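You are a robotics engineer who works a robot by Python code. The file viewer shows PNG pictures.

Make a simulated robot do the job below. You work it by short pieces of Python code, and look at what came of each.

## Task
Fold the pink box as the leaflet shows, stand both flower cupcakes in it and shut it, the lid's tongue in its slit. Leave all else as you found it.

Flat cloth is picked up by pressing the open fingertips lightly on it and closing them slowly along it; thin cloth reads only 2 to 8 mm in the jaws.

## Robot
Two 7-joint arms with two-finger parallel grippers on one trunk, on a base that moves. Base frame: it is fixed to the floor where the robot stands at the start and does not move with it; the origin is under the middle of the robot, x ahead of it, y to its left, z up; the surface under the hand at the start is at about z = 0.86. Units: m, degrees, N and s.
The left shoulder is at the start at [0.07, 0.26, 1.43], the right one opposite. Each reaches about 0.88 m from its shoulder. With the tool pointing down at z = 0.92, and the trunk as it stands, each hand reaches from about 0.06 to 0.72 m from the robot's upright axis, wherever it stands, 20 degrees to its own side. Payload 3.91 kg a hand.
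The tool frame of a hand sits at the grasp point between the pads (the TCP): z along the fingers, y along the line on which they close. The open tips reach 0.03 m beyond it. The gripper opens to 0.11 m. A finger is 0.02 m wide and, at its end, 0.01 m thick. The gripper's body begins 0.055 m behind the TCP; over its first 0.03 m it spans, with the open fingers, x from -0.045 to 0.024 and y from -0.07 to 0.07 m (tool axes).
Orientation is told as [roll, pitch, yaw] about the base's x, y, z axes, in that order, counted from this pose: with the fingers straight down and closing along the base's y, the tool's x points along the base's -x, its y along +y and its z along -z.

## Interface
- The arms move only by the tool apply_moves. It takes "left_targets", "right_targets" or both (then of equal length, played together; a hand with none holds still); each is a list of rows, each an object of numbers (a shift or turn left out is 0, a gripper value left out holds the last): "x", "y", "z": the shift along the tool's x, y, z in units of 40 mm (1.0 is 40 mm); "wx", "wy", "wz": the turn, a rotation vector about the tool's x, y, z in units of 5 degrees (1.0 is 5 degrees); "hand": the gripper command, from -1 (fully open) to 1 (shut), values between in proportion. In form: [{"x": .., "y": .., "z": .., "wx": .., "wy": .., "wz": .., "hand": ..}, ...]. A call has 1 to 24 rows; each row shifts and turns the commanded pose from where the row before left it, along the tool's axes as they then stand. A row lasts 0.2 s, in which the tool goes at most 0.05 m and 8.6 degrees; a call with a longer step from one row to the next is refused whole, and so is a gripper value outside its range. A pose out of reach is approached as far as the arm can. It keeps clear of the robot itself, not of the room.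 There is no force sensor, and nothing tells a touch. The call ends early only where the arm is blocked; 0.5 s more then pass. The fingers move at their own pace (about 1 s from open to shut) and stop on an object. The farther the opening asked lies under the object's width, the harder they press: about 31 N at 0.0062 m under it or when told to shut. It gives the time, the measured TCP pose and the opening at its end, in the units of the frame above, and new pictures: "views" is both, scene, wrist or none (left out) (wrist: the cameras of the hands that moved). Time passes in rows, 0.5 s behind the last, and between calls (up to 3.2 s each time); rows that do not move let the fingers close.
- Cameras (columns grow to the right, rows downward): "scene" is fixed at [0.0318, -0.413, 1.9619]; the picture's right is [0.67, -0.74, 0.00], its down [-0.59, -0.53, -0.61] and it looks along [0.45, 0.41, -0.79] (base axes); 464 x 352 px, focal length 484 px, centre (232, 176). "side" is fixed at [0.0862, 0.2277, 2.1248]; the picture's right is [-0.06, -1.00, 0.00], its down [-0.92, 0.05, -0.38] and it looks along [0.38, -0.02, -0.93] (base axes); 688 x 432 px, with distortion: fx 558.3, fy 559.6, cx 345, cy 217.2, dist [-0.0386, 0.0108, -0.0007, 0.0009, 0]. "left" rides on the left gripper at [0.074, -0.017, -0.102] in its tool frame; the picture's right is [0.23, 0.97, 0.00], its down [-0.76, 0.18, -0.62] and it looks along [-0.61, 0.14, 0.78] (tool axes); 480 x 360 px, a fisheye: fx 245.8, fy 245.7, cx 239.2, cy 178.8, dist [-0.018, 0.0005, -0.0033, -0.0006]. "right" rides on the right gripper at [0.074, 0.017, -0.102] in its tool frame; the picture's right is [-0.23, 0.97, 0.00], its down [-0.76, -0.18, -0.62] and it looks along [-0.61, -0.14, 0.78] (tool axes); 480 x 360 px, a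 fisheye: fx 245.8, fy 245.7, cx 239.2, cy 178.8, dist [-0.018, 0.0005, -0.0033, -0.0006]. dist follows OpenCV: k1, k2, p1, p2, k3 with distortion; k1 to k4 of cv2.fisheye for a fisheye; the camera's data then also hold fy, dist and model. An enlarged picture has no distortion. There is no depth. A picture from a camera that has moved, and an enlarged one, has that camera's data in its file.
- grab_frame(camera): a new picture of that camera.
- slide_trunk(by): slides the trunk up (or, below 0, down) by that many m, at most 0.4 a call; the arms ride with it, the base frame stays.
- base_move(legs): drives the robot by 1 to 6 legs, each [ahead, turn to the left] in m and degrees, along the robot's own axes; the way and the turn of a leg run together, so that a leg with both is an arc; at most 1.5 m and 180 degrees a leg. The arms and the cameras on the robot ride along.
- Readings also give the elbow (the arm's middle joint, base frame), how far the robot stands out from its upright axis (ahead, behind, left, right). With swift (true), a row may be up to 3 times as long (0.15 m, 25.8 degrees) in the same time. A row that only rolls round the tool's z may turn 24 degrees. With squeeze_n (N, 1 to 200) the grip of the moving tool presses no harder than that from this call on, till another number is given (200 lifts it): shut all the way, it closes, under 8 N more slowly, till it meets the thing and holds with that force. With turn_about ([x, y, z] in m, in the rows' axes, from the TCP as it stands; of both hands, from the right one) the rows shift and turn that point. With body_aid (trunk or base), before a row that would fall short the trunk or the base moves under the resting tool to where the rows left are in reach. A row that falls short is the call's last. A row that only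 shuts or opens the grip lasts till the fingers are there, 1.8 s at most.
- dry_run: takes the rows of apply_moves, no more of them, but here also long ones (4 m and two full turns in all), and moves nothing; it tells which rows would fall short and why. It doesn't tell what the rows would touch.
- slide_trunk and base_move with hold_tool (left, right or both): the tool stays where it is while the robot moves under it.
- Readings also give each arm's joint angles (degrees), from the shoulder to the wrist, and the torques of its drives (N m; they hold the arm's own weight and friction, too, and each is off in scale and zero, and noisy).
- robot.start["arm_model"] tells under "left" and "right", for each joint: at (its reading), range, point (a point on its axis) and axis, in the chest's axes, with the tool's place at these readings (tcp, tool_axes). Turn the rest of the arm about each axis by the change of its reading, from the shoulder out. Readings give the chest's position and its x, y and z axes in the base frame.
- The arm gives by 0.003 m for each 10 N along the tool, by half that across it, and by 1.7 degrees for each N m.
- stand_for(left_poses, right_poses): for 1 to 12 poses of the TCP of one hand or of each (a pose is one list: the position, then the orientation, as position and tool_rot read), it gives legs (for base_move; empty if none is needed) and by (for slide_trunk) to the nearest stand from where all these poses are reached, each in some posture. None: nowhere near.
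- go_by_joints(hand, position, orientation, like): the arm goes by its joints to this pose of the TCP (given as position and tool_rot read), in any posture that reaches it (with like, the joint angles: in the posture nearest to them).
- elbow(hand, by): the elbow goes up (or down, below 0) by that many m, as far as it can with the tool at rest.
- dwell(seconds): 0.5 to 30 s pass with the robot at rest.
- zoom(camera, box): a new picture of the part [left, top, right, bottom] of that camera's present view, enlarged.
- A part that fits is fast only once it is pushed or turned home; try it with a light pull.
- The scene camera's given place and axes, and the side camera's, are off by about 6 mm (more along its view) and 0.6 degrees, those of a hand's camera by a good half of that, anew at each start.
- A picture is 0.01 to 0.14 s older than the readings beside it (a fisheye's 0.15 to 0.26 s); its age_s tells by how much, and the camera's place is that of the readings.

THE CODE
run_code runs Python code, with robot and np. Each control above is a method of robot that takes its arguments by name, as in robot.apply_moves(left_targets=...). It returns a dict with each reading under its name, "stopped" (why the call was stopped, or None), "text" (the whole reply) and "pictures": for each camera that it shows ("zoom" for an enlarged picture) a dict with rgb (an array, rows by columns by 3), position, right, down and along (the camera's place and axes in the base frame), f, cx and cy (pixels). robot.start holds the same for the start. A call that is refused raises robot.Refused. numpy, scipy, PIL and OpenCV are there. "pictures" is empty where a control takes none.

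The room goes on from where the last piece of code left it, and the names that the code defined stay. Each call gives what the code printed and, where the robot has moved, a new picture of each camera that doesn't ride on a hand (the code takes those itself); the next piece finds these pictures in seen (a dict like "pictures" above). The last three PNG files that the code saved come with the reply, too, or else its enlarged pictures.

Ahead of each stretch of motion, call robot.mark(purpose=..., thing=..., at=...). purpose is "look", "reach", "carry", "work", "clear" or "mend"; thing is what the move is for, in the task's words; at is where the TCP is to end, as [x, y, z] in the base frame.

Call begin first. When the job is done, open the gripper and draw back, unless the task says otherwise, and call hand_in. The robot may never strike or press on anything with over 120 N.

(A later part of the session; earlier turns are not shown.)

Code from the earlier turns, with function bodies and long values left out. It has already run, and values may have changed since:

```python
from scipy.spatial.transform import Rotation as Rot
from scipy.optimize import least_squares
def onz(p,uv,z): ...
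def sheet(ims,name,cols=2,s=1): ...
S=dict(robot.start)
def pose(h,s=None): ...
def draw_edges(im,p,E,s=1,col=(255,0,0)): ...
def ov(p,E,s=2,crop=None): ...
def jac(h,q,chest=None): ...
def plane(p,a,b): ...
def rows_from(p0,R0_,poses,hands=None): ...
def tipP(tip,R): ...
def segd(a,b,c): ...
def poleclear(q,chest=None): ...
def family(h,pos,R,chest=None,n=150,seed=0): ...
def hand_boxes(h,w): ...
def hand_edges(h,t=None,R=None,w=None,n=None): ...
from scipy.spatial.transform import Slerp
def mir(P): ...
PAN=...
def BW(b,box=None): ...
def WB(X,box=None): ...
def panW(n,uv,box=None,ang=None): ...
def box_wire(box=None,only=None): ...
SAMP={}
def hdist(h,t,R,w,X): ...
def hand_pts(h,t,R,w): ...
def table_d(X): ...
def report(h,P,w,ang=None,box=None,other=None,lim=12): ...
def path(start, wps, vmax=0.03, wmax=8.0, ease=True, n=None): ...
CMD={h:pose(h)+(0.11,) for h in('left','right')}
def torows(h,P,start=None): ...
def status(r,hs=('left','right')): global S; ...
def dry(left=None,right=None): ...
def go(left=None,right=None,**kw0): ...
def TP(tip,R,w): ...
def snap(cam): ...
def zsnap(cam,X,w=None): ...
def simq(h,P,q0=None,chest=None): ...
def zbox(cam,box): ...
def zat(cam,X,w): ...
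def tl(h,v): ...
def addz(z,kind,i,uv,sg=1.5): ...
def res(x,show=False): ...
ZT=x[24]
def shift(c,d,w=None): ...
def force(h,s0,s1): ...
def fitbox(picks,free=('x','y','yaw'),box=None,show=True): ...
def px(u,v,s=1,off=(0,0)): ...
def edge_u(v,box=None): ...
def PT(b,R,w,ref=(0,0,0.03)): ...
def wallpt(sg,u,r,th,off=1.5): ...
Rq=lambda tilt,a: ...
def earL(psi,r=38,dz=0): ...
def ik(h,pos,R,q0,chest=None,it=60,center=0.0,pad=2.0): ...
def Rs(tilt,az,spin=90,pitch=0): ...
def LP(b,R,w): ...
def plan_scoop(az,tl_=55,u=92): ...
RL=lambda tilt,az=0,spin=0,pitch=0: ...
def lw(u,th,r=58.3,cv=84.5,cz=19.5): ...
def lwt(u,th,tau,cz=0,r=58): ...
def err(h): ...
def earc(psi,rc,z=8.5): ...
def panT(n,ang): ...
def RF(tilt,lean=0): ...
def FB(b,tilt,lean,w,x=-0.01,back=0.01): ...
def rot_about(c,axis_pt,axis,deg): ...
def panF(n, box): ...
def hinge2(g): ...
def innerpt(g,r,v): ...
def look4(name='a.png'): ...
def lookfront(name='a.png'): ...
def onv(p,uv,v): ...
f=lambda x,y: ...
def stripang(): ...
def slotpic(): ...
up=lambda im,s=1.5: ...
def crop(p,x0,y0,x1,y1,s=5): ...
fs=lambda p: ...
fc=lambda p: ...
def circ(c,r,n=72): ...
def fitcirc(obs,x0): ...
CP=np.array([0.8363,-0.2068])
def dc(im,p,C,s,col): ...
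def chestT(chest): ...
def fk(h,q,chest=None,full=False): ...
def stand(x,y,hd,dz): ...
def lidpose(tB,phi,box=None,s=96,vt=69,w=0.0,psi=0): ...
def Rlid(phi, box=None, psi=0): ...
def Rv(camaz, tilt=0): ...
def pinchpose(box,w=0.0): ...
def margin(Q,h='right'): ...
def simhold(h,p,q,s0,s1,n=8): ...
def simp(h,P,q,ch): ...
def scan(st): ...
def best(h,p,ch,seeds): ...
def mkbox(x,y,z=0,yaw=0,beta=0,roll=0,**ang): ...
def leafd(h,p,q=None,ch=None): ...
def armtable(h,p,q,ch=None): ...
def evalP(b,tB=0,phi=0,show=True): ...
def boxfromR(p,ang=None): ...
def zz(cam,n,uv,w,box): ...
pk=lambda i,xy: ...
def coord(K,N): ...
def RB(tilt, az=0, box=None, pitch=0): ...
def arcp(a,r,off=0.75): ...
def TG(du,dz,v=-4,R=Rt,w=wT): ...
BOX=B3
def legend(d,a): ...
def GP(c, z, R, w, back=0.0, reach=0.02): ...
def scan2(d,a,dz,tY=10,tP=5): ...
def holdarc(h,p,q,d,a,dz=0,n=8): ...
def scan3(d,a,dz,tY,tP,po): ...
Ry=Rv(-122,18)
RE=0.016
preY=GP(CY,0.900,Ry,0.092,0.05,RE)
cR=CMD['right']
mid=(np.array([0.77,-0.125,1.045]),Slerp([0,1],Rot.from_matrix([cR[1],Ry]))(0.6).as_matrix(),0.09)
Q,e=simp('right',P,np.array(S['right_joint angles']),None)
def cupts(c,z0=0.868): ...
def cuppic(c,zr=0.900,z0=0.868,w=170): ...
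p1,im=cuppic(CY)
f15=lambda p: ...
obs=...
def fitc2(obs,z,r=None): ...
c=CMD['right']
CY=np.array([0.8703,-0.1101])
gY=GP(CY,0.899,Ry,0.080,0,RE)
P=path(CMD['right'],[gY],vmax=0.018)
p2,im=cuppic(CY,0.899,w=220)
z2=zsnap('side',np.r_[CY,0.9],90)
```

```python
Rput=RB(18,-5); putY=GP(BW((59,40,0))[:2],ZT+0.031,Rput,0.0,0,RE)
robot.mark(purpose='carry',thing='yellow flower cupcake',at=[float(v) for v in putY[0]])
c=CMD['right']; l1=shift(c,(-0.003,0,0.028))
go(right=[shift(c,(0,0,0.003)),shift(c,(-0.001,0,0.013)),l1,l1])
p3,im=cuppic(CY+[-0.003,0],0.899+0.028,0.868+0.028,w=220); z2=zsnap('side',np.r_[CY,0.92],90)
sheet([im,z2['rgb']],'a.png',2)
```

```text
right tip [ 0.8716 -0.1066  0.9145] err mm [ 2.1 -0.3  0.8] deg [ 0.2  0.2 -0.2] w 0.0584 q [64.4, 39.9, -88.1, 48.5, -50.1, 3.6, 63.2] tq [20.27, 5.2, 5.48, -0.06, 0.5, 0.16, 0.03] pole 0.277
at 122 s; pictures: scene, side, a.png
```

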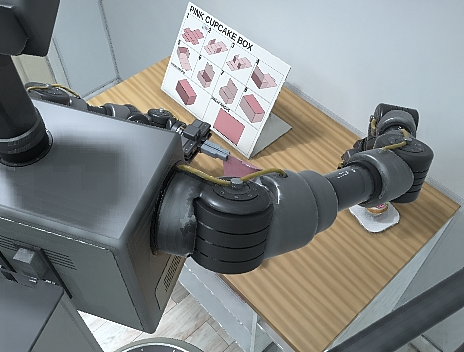

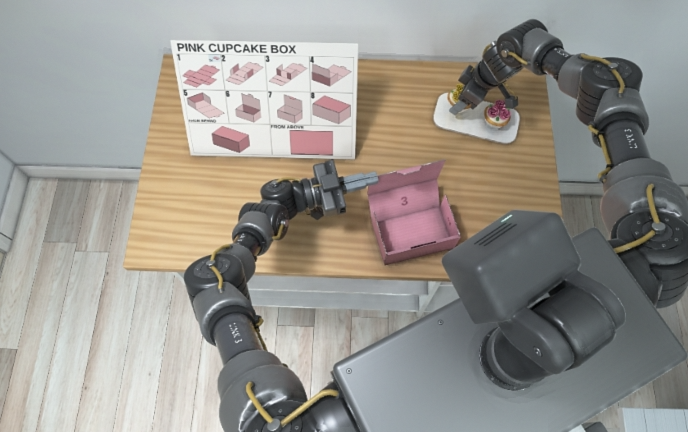

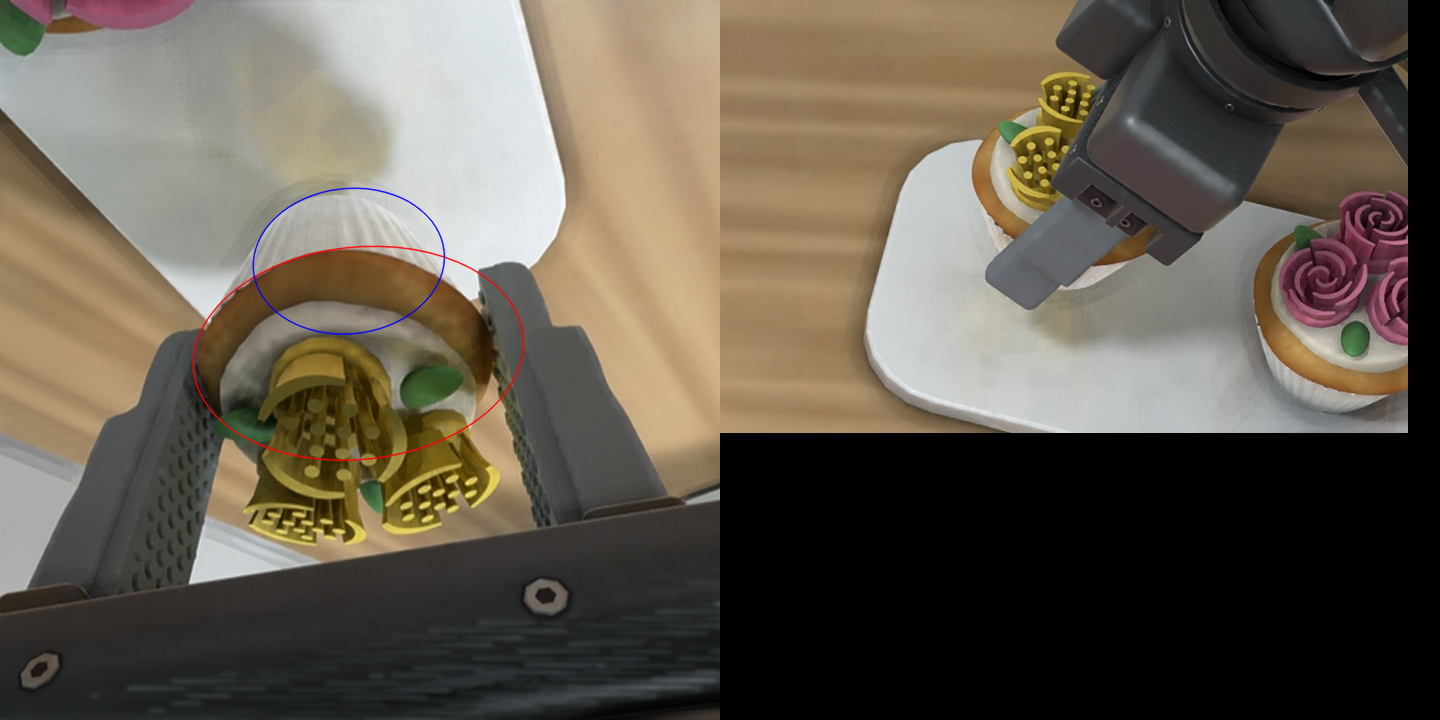

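```python
r=robot.grab_frame(camera='right'); print(r['text'][:900])
p4=zat('right',np.r_[CY,0.935],150)
sheet([up(p2['rgb'],1.5),up(p4['rgb'],1.5)],'a.png',2)
```

```text
taken
at 122 s; pictures: a.png
```

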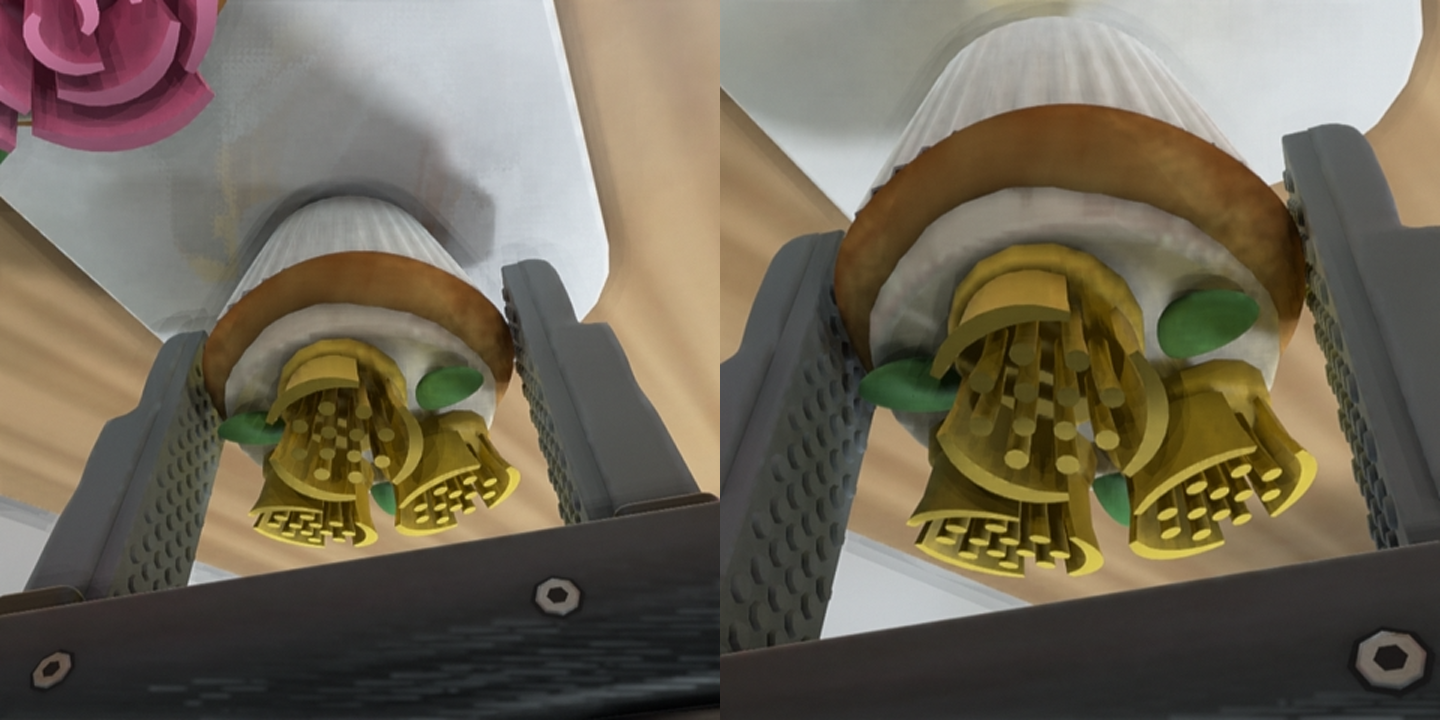

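```python
c=CMD['right']
go(right=[c,c],squeeze_n=2.0)
p3,im=cuppic(CY+[-0.002,0],0.899+0.028,0.868+0.028,w=220)
sheet([im],'a.png',1)
```

```text
right tip [ 0.8714 -0.1069  0.9144] err mm [ 1.9 -0.6  0.7] deg [ 0.2  0.2 -0.2] w 0.0585 q [64.4, 39.9, -88.1, 48.4, -50.1, 3.6, 63.2] tq [19.94, 4.33, 6.17, 0.93, 0.56, 0.25, -0.07] pole 0.277
at 122 s; pictures: scene, side, a.png
```

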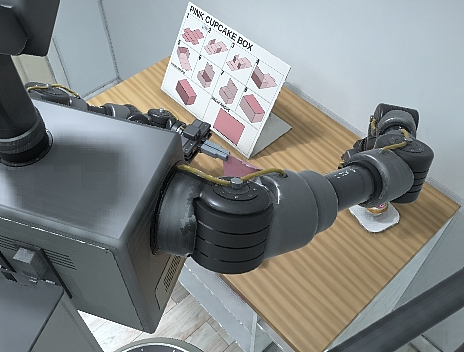

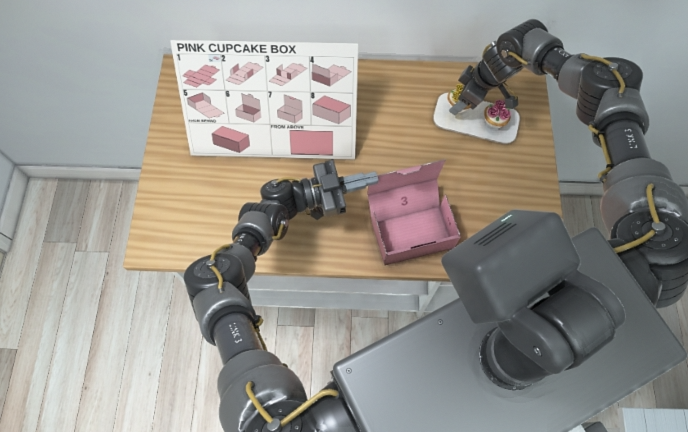

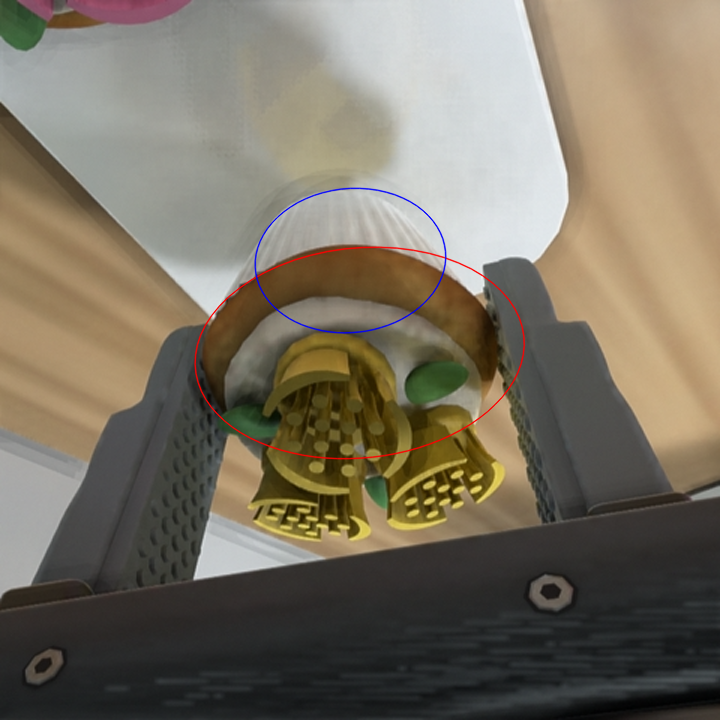

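```python
Rput=RB(18,0); c=CMD['right']; sl=Slerp([0,1],Rot.from_matrix([c[1],Rput]))
def GB(b,R,w=0.0): X=BW(b); return GP(X[:2],X[2],R,w,0,RE)
W=[GB((300,-195,108),sl(0.15).as_matrix()),GB((160,-160,126),sl(0.6).as_matrix()),GB((72,-100,128),sl(0.95).as_matrix()),GB((60,0,122),Rput),GB((60,39,85),Rput),GB((60,40,45),Rput)]
print(WB(c[0]+RE*c[1][:,2]))
P=path(c,W,vmax=0.035)
Q,e=simp('right',P,np.array(S['right_joint angles']),None); print(e,min(poleclear(q) for q in Q),margin(Q))
allp=np.vstack([panW(k,SAMP[k],BOX) for k in PAN]); Lf=CMD['left']
def cupd(X,pts):
    d=pts-X; r=np.hypot(d[:,0],d[:,1])-0.034; z=np.maximum(-0.031-d[:,2],d[:,2]-0.03); return np.where((r>0)&(z>0),np.hypot(r,z),np.maximum(r,z)).min()*1000
for p,q in zip(P,Q):
    X=p[0]+RE*p[1][:,2]; print(np.round(WB(X)).astype(int),np.round(q).astype(int),'cup/box %.0f pink %.0f'%(cupd(X,allp),min(cupd(X,cupts(CP)),hdist('right',p[0],p[1],0.06,cupts(CP)).min())),report('right',p[:2],0.06,None,BOX,other=('left',)+Lf,lim=20))
```

```text
[ 348.5437 -210.4722   65.4342]
9.181901109507752e-06 0.20506469263194352 [105  55  54  23  21  86  91]
[ 336 -206   81] [ 65  43 -87  57 -51   0  65] cup/box 182 pink 35 other 272
[ 311 -198  103] [ 65  48 -86  69 -54  -3  67] cup/box 157 pink 38 other 256
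[ 282 -190  112] [ 65  51 -86  78 -55  -5  68] cup/box 130 pink 48 other 240
[ 249 -182  118] [ 64  54 -86  87 -55  -7  68] cup/box 101 pink 66 other 228
[ 215 -174  122] [ 64  57 -86  95 -55  -9  69] cup/box 72 pink 90 other 218
[ 180 -166  125] [ 63  59 -86 102 -55 -12  68] cup/box 49 pink 118 other 210
[ 148 -156  126] [ 62  60 -87 108 -56 -14  68] cup/box 35 pink 147 other 205
[ 114 -138  127] [ 61  60 -88 114 -56 -17  68] cup/box 27 pink 182 other 198
[  85 -116  128] [ 61  58 -89 119 -57 -19  69] cup/box 20 pink 217 other 178
[ 69 -93 128] [ 61  54 -89 121 -59 -21  71] cup/box 20 pink 240 other 155
[ 63 -60 127] [ 61  49 -90 121 -61 -24  75] cup/box 19 pink 264 other 125
[ 61 -22 124] [ 62  43 -90 119 -63 -25  79] cup/box 29 pink 283 other 92
[ 60   9 119] [ 62  38 -91 116 -63 -26  81] cup/box 26 pink 297 tongue:rail 14.3; other 65
[60 37 93] [ 60  33 -91 111 -61 -28  79] cup/box 15 pink 303 strip:f+tip 17.4; inner:f+tip 18.0; tongue:body 14.2; other 39
[60 40 62] [ 56  32 -92 106 -57 -29  73] cup/box 12 pink 297 eL:f+mid 13.6; front:f+mid 15.9; strip:f+mid 11.9; inner:f+mid 12.5; tongue:body 14.1; other 38
[60 40 45] [ 55  32 -93 103 -54 -29  70] cup/box 12 pink 293 eL:f+mid 13.6; front:f+mid 15.9; strip:f+mid 11.9; inner:f+mid 12.5; tongue:body 19.9; other 40
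at 122 s; pictures: none, as the robot has not moved
```

```python
go(right=P+[P[-1]])
X=pose('right')[0]+RE*pose('right')[1][:,2]; print(WB(X))
p3,im=cuppic(X,X[2],X[2]-0.031,w=220); draw_edges(im,p3,box_wire(BOX),1.5); z2=zsnap('side',BW((60,20,40)),130); zl=zbox('left',[100,0,400,100])
sheet([im,z2['rgb'],up(zl['rgb'],1.3)],'a.png',2)
```

```text
right tip [0.5372 0.0875 0.8939] err mm [1.8 2.2 0.5] deg [ 0.5  0.1 -0.3] w 0.0585 q [54.1, 31.7, -91.7, 102.8, -54.2, -29.2, 69.2] tq [15.67, 2.14, 6.2, 4.02, 0.63, 0.08, -0.08] pole 0.292
[62.2124 41.9894 45.5611]
at 126 s; pictures: scene, side, a.png
```

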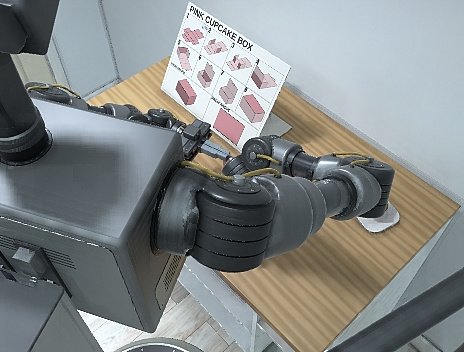

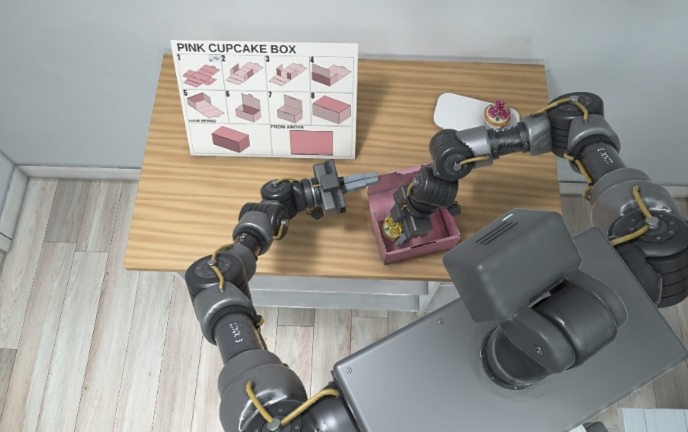

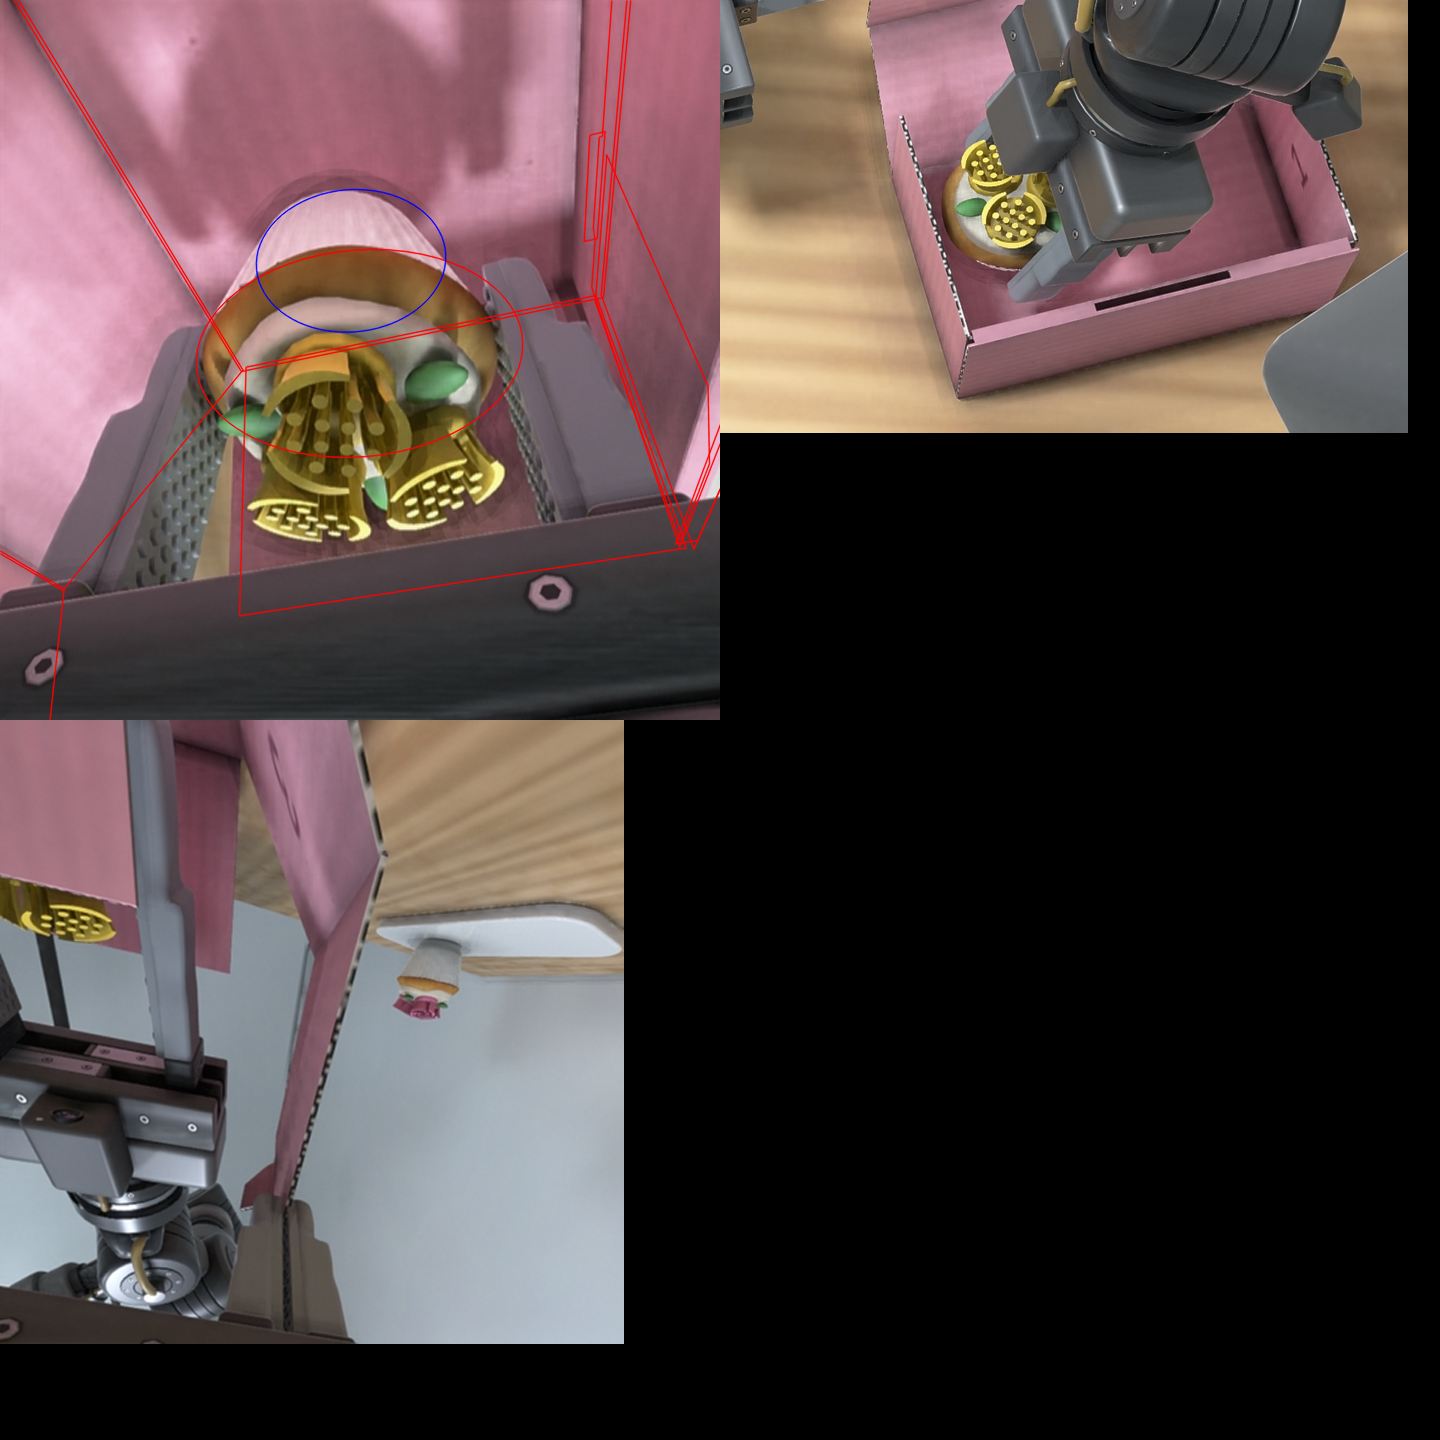

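```python
c=CMD['right']; CMD['right']=c=shift(c,(0.0013,0.0003,0.0007))
d1=shift(c,(0,0,-0.014))
go(right=[shift(c,(0,0,-0.005)),shift(c,(0,0,-0.0105)),shift(c,(0,0,-0.013)),d1,d1])
robot.mark(purpose='clear',thing='yellow flower cupcake',at=[float(v) for v in d1[0]+[0,0,0.08]])
go(right=[shift(d1,(0,0,0),0.074),shift(d1,(0,0,0),0.074)])
X=pose('right')[0]+RE*pose('right')[1][:,2]; print(WB(X))
p3,im=cuppic(X,ZT+0.031,ZT,w=220); z2=zsnap('side',BW((60,20,40)),130)
sheet([im,z2['rgb']],'a.png',2)
```

```text
right tip [0.537  0.0862 0.8795] err mm [ 0.2  0.6 -0.6] deg [ 0.5  0.  -0.3] w 0.0585 q [52.7, 31.3, -92.0, 100.5, -52.1, -29.2, 66.4] tq [15.81, 2.34, 5.77, 4.01, 0.55, 0.12, -0.06] pole 0.292
right tip [0.5372 0.0862 0.8794] err mm [ 0.4  0.6 -0.7] deg [ 0.5  0.  -0.3] w 0.0741 q [52.6, 31.3, -92.0, 100.4, -52.0, -29.1, 66.4] tq [15.74, 2.02, 6.29, 4.4, 0.5, 0.13, -0.05] pole 0.292
[61.8941 40.7322 31.0611]
at 128 s; pictures: scene, side, a.png
```

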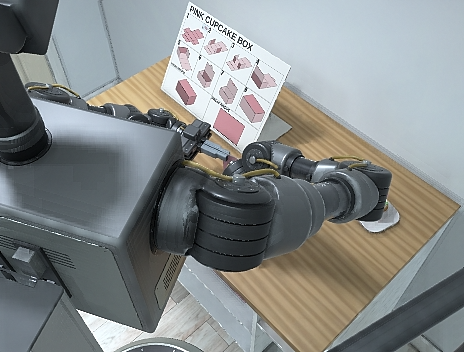

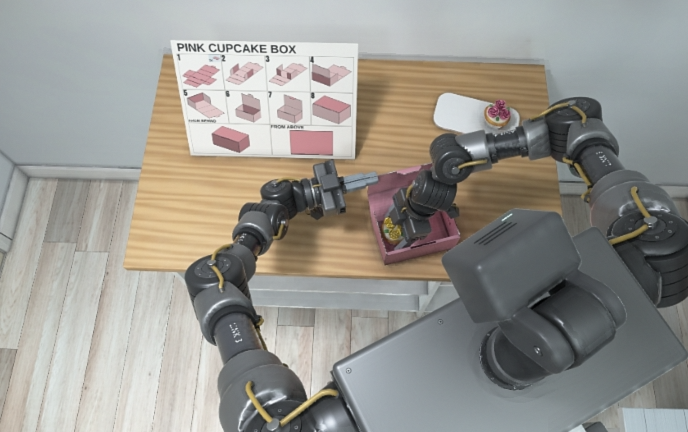

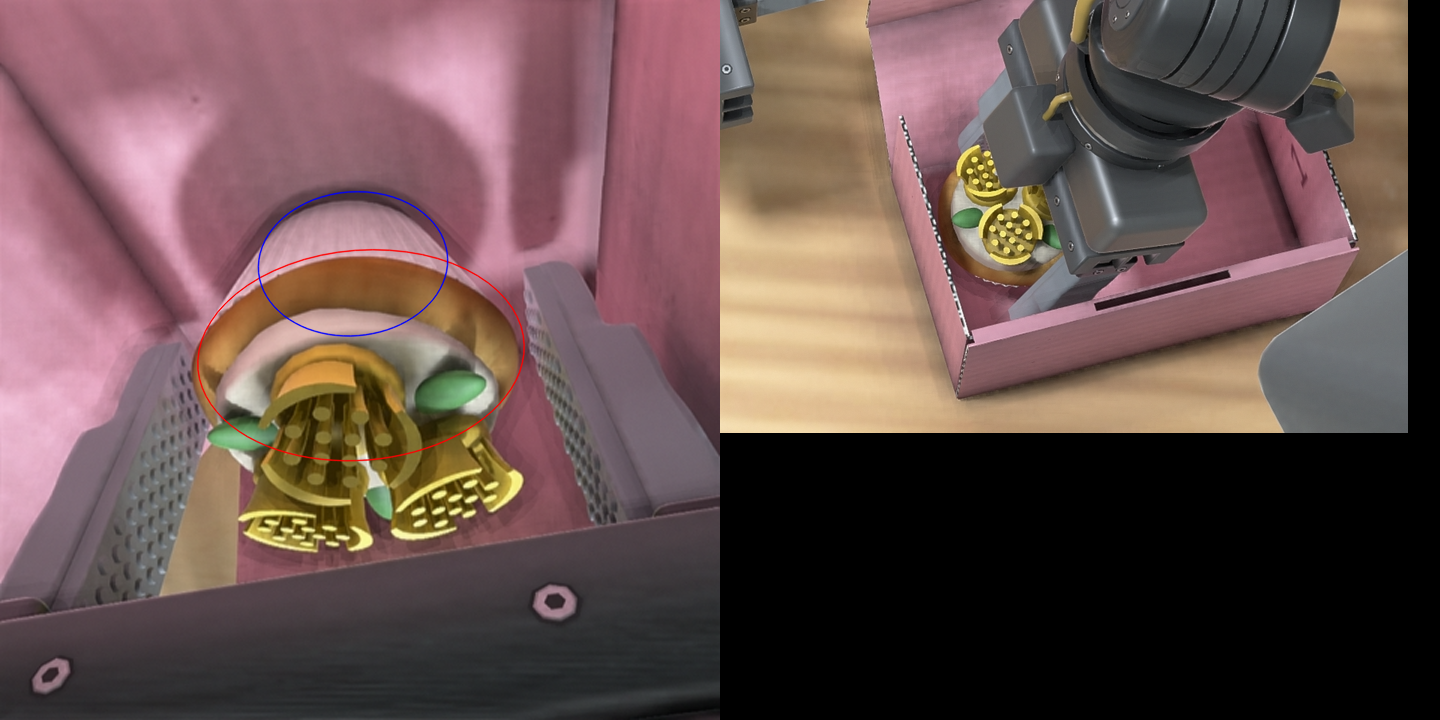

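```python
YPOS=BW((61,42,0))
Rp=Rv(-138,16); c=CMD['right']; sl=Slerp([0,1],Rot.from_matrix([c[1],Rp])); preP=GP(CP,0.899,Rp,0.092,0.05,RE)
W=[GB((61.5,28,78),Rput,0.074),GB((61,-25,114),Rput,0.074),GB((68,-110,120),sl(0.05).as_matrix(),0.076),GB((170,-215,118),sl(0.55).as_matrix(),0.088),preP]
P=path(c,W,vmax=0.04)
Q,e=simp('right',P,np.array(S['right_joint angles']),None); print(e,min(poleclear(q) for q in Q),margin(Q))
for p,q in zip(P,Q):
    X=p[0]+RE*p[1][:,2]; print(np.round(WB(X)).astype(int),np.round(q).astype(int),'yel %.0f pink %.0f'%(hdist('right',p[0],p[1],p[2],cupts(YPOS,ZT)).min(),hdist('right',p[0],p[1],p[2],cupts(CP)).min()),report('right',p[:2],p[2],None,BOX,other=('left',)+Lf,lim=14))
```

```text
9.219885626337124e-06 0.18303038401820027 [111  55  56  23  22  86  92]
[61 37 54] [ 55  32 -91 104 -56 -29  71] yel 6 pink 292 eL:f+mid 8.0; front:f+mid 10.4; strip:f+mid 6.3; inner:f+mid 6.9; tongue:body 13.3; other 40
[61 22 86] [ 58  35 -90 111 -60 -28  75] yel 16 pink 291 strip:f+tip 11.9; inner:f+tip 12.5; tongue:body 12.7; other 50
[ 61 -11 110] [ 59  41 -89 116 -62 -27  77] yel 46 pink 281 tongue:rail 13.2; other 82
[ 61 -48 117] [ 59  47 -89 119 -61 -25  74] yel 71 pink 268 other 115
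[ 64 -88 119] [ 58  54 -88 121 -59 -23  70] yel 102 pink 242 other 152
[  73 -121  120] [ 58  59 -88 120 -57 -22  69] yel 127 pink 214 other 185
[  94 -150  120] [ 57  62 -87 117 -55 -20  70] yel 145 pink 177 other 214
[ 124 -177  119] [ 57  64 -86 113 -54 -18  72] yel 165 pink 137 other 225
[ 155 -203  118] [ 58  65 -85 107 -53 -15  75] yel 189 pink 97 other 238
[ 184 -227  117] [ 58  65 -84 101 -53 -14  77] yel 217 pink 62 other 256
[ 213 -251  111] [ 59  64 -84  94 -52 -12  78] yel 247 pink 34 other 275
[ 243 -275  102] [ 59  62 -83  86 -51 -10  79] yel 278 pink 19 other 298
[ 274 -297   91] [ 59  59 -83  76 -51  -7  80] yel 310 pink 11 other 323
[ 288 -307   85] [ 59  58 -83  71 -50  -6  80] yel 325 pink 17 other 335
at 128 s; pictures: none, as the robot has not moved
```

```python
W=W[:3]+[GB((165,-220,122),sl(0.6).as_matrix(),0.088),GB((268,-303,108),Rp,0.092),preP]
P=path(c,W,vmax=0.04)
print([round(hdist('right',p[0],p[1],p[2],cupts(CP)).min()) for p in P])
robot.mark(purpose='reach',thing='pink flower cupcake',at=[float(v) for v in GP(CP,0.899,Rp,0,0,RE)[0]])
go(right=P+[P[-1]],squeeze_n=2.5)
p1,im=cuppic(CP,0.899); z2=zsnap('side',BW((60,0,40)),130)
sheet([im,ov(z2,box_wire(BOX,['sL','sR','strip']),1)],'a.png',2)
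```

```text
[292, 291, 282, 269, 244, 219, 187, 154, 119, 86, 57, 40, 33, 24, 17]
right tip [ 0.8286 -0.2129  0.9345] err mm [-0.5  0.4  0.9] deg [ 0.3 -0.2 -0.4] w 0.0917 q [60.1, 57.7, -84.7, 71.2, -49.5, -5.9, 81.3] tq [14.98, 7.71, 6.46, 0.47, 0.6, 0.02, -0.06] pole 0.213
at 132 s; pictures: scene, side, a.png
```

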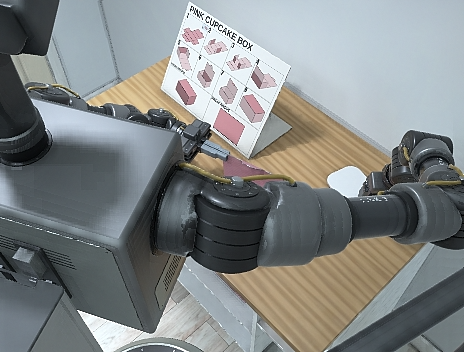

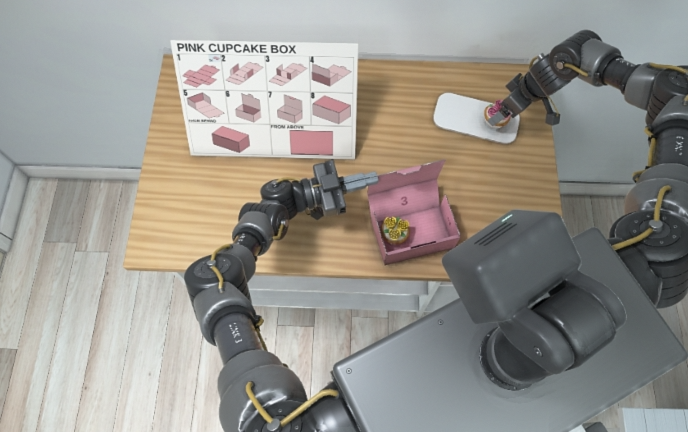

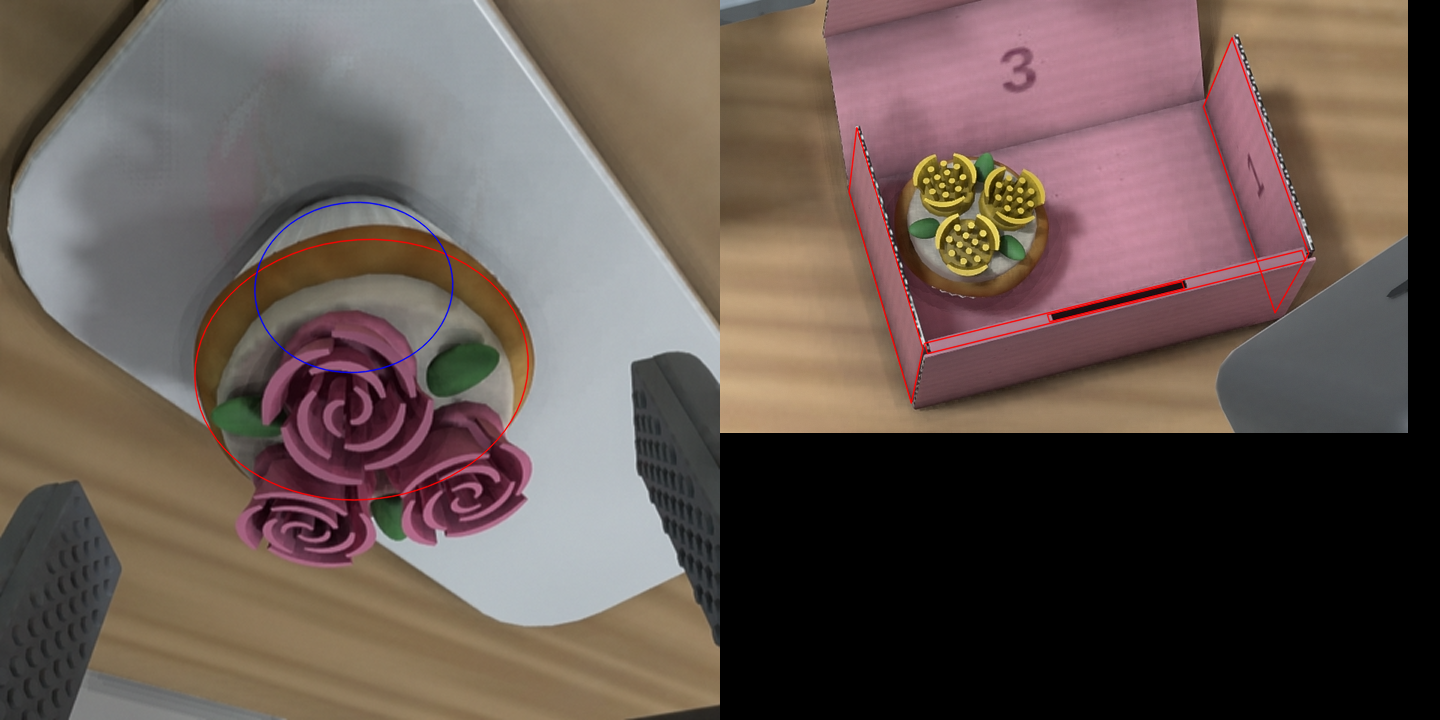

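```python
obs=[(p1,f15(p)) for p in[(194,360),(205,312),(245,268),(300,237),(375,225),(440,237),(497,275),(527,320),(534,360),(205,420)]]
x=fitc2(obs,0.899); CP2=(x[:2]*0.7+CP*0.3); print(CP,CP2)
gP=GP(CP2,0.8995,Rp,0.078,0,RE)
go(right=path(CMD['right'],[gP],vmax=0.018))
go(right=[shift(gP,(0,0,0),0.060),shift(gP,(0,0,0),0.060)],squeeze_n=3.0)
p2,im2=cuppic(CP2,0.899,w=220)
if S['right_gripper_width']<0.063:
    RputP=RB(16,0); robot.mark(purpose='carry',thing='pink flower cupcake',at=[float(v) for v in GB((60,-40,31),RputP)[0]])
    c=CMD['right']; l1=shift(c,(-0.003,0,0.028))
    go(right=[shift(c,(0,0,0.003)),shift(c,(-0.001,0,0.013)),l1,l1])
X=pose('right')[0]+RE*pose('right')[1][:,2]
p3,im=cuppic(X,X[2],X[2]-0.031,w=220)
sheet([im2,im],'a.png',2)
```

```text
0.899 [ 0.8344 -0.2075  0.034 ] [-0.4  0.2 -0.1  0.1  0.1  0.1 -0.3 -0.1  0.2  0.1]
[ 0.8363 -0.2068] [ 0.835  -0.2073]
right tip [ 0.8373 -0.204   0.8857] err mm [-0.5  0.6 -0.4] deg [ 0.3  0.1 -0.4] w 0.0787 q [56.7, 51.5, -85.4, 60.4, -45.1, -3.1, 77.2] tq [16.19, 7.96, 5.98, 1.04, 0.57, 0.03, 0.15] pole 0.233
right tip [ 0.8375 -0.2039  0.8859] err mm [-0.2  0.6 -0.2] deg [ 0.4  0.2 -0.2] w 0.0613 q [56.7, 51.4, -85.4, 60.2, -45.2, -2.9, 77.1] tq [16.41, 7.03, 6.07, 0.34, 0.51, 0.14, -0.05] pole 0.233
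right tip [ 0.8338 -0.2046  0.9126] err mm [-1.1  0.  -1.5] deg [ 0.1 -0.  -0.3] w 0.0604 q [58.3, 54.5, -84.0, 66.4, -48.3, -5.5, 79.4] tq [17.22, 7.36, 6.94, 1.18, 0.51, 0.25, -0.01] pole 0.225
at 137 s; pictures: scene, side, a.png
```

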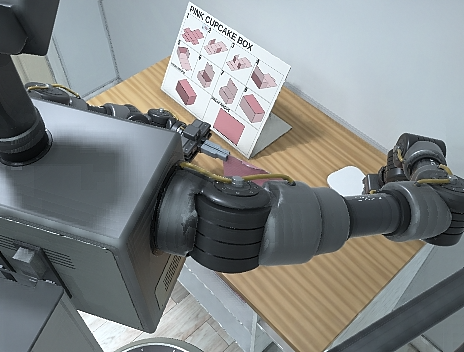

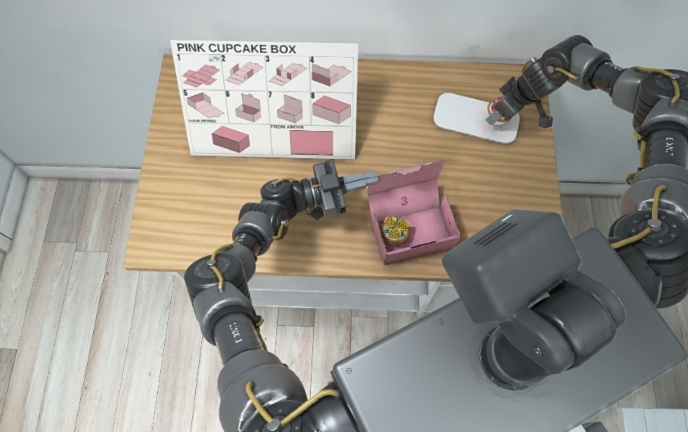

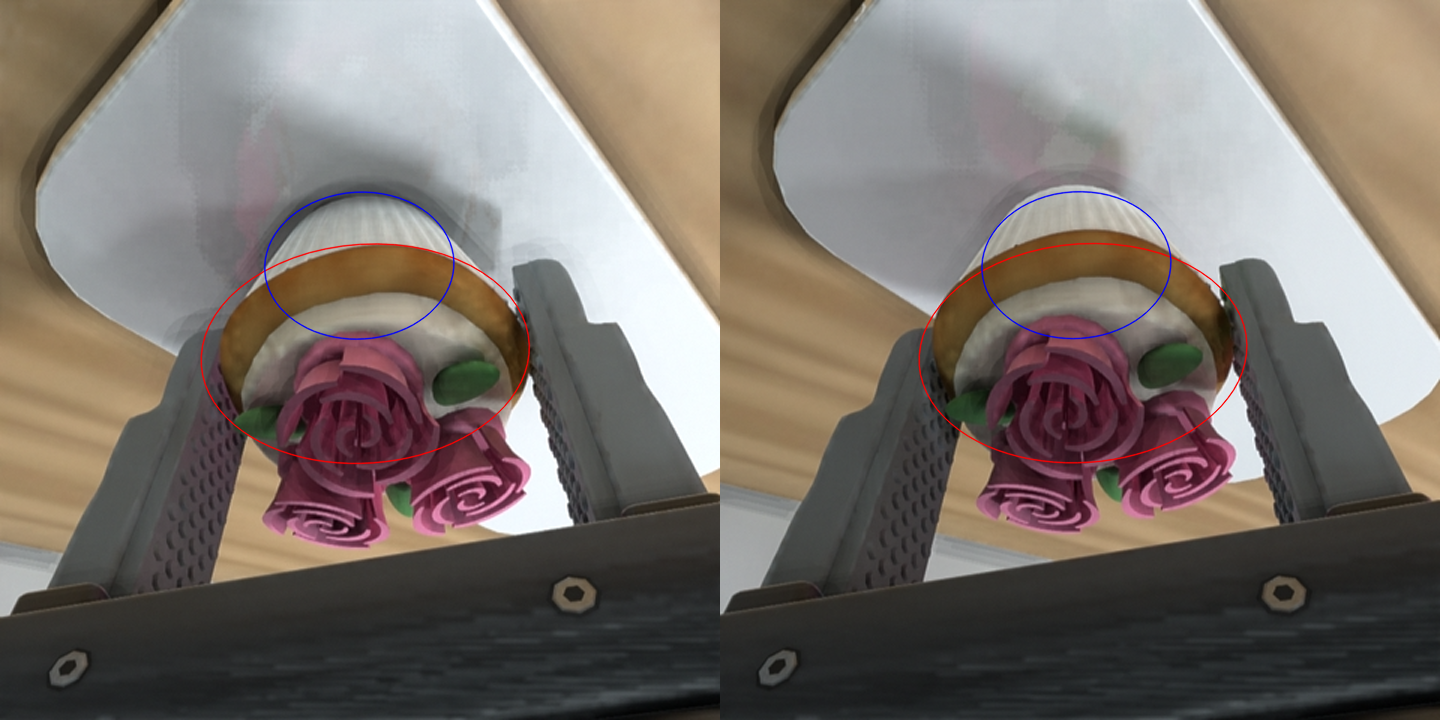

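```python
c=CMD['right']
go(right=[shift(c,(0,0,0),0.055),shift(c,(0,0,0),0.055)],squeeze_n=3.5)
p4,im4=cuppic(X,X[2],X[2]-0.031,w=220)
sheet([im,im4],'a.png',2)
```

```text
right tip [ 0.8342 -0.2047  0.9129] err mm [-0.7  0.  -1.2] deg [ 0.1  0.1 -0.5] w 0.0598 q [58.4, 54.5, -84.0, 66.3, -48.4, -5.4, 79.3] tq [16.28, 7.46, 6.81, 0.96, 0.56, 0.05, 0.01] pole 0.225
at 142 s; pictures: scene, side, a.png
```

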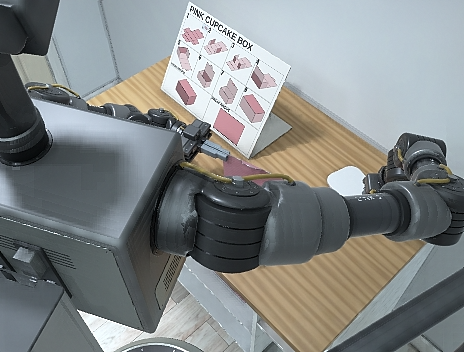

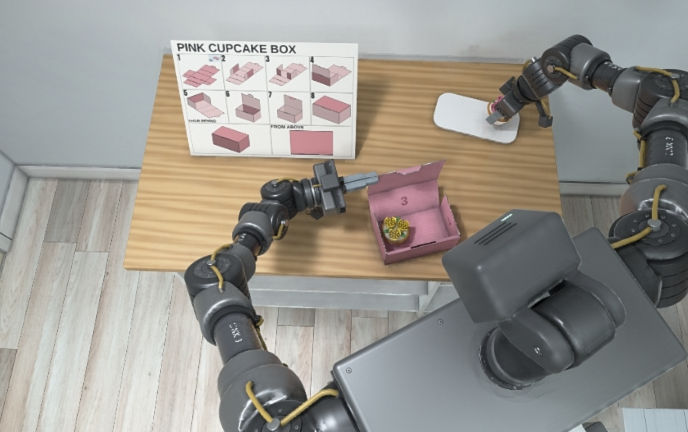

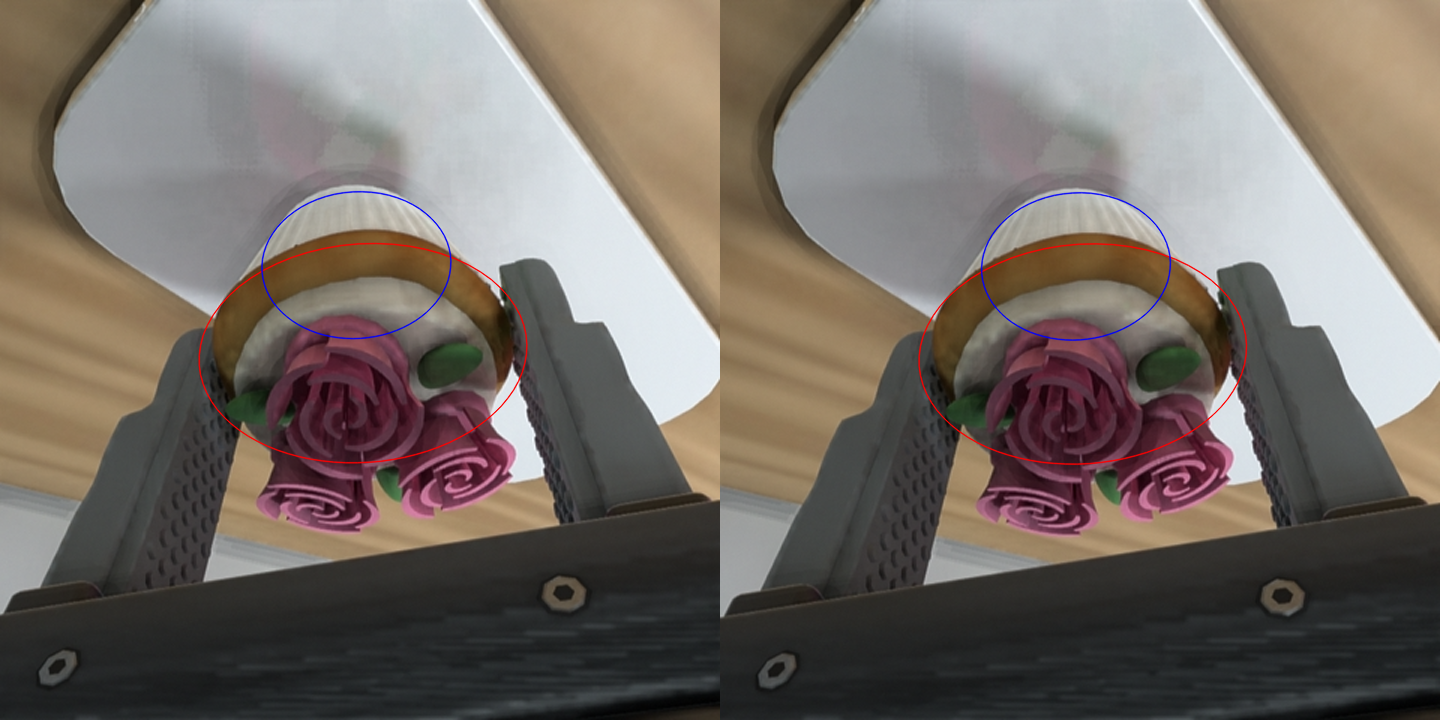

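```python
c=CMD['right']; wq=c[2]; sl=Slerp([0,1],Rot.from_matrix([c[1],RputP])); print(WB(c[0]+RE*c[1][:,2]))
W=[GB((250,-270,110),sl(0.15).as_matrix(),wq),GB((140,-190,129),sl(0.65).as_matrix(),wq),GB((70,-110,131),sl(0.97).as_matrix(),wq),GB((61,-48,126),RputP,wq),GB((60.5,-39,92),RputP,wq),GB((60.5,-39,48),RputP,wq)]
P=path(c,W,vmax=0.03,wmax=6.5)
Q,e=simp('right',P,np.array(S['right_joint angles']),None); print(e,min(poleclear(q) for q in Q),margin(Q))
ok=True
for p,q in zip(P,Q):
    X=p[0]+RE*p[1][:,2]-[0,0,0.003]; d1=cupd(X,allp); d2=cupd(X,cupts(YPOS,ZT)); ok&=(d1>7 and d2>7)
    print(np.round(WB(X)).astype(int),np.round(q).astype(int),'cup/box %.0f yel %.0f'%(d1,d2),report('right',p[:2],0.06,None,BOX,other=('left',)+Lf,lim=14))
if ok and e<1e-3:
    go(right=P+[P[-1]])
    X=pose('right')[0]+RE*pose('right')[1][:,2]; print(WB(X))
    p3,im=cuppic(X,X[2],X[2]-0.031,w=220); draw_edges(im,p3,box_wire(BOX,['base','inner']),1.5); z2=zsnap('side',BW((60,0,40)),130)
    sheet([im,z2['rgb']],'a.png',2)
```

```text
[ 295.3397 -299.1322   65.9342]
9.580242342562359e-06 0.18575179729314173 [108  65  56  22  20  87  91]
[ 286 -293   75] [ 59  57 -84  71 -50  -7  79] cup/box 210 yel 336 other 328
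[ 267 -282   96] [ 60  60 -83  79 -52  -8  80] cup/box 190 yel 318 other 313
[ 248 -269  108] [ 61  62 -83  86 -53 -10  81] cup/box 170 yel 298 other 298
[ 226 -254  114] [ 61  63 -84  92 -54 -11  79] cup/box 148 yel 275 other 284
[ 203 -238  119] [ 61  64 -84  97 -54 -12  77] cup/box 125 yel 251 other 271
[ 179 -221  123] [ 61  65 -85 103 -55 -13  75] cup/box 102 yel 225 other 259
[ 155 -203  125] [ 61  65 -86 107 -56 -14  73] cup/box 82 yel 201 other 245
[ 134 -185  126] [ 60  64 -86 111 -57 -15  71] cup/box 65 yel 177 other 232
[ 112 -164  127] [ 60  63 -87 115 -58 -17  71] cup/box 48 yel 152 other 221
[  91 -143  128] [ 60  60 -88 119 -59 -19  71] cup/box 30 yel 128 other 205
[  75 -120  128] [ 61  57 -88 121 -61 -21  71] cup/box 20 yel 104 other 182
[ 66 -94 128] [ 61  53 -89 122 -63 -22  73] cup/box 19 yel 80 other 156
[ 62 -61 126] [ 62  48 -89 121 -64 -24  77] cup/box 17 yel 52 other 126
[ 61 -44 118] [ 61  45 -90 120 -64 -25  78] cup/box 12 yel 34 other 112
[ 61 -39  86] [ 58  44 -90 115 -60 -27  72] cup/box 13 yel 16 other 106
[ 61 -39  58] [ 54  43 -91 111 -56 -28  67] cup/box 13 yel 14 strip:f+mid 12.4; inner:f+mid 13.0; other 107
[ 61 -39  45] [ 53  42 -91 108 -54 -28  65] cup/box 13 yel 14 strip:f+mid 12.4; inner:f+mid 13.0; other 108
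right tip [0.5524 0.0081 0.8962] err mm [1.2 1.  0.1] deg [ 0.2  0.  -0.4] w 0.0598 q [53.5, 42.3, -91.9, 108.0, -53.5, -27.5, 64.8] tq [14.78, 3.58, 6.7, 3.92, 0.34, 0.15, 0.07] pole 0.262
[ 61.9219 -38.23    48.0695]
at 146 s; pictures: scene, side, a.png
```

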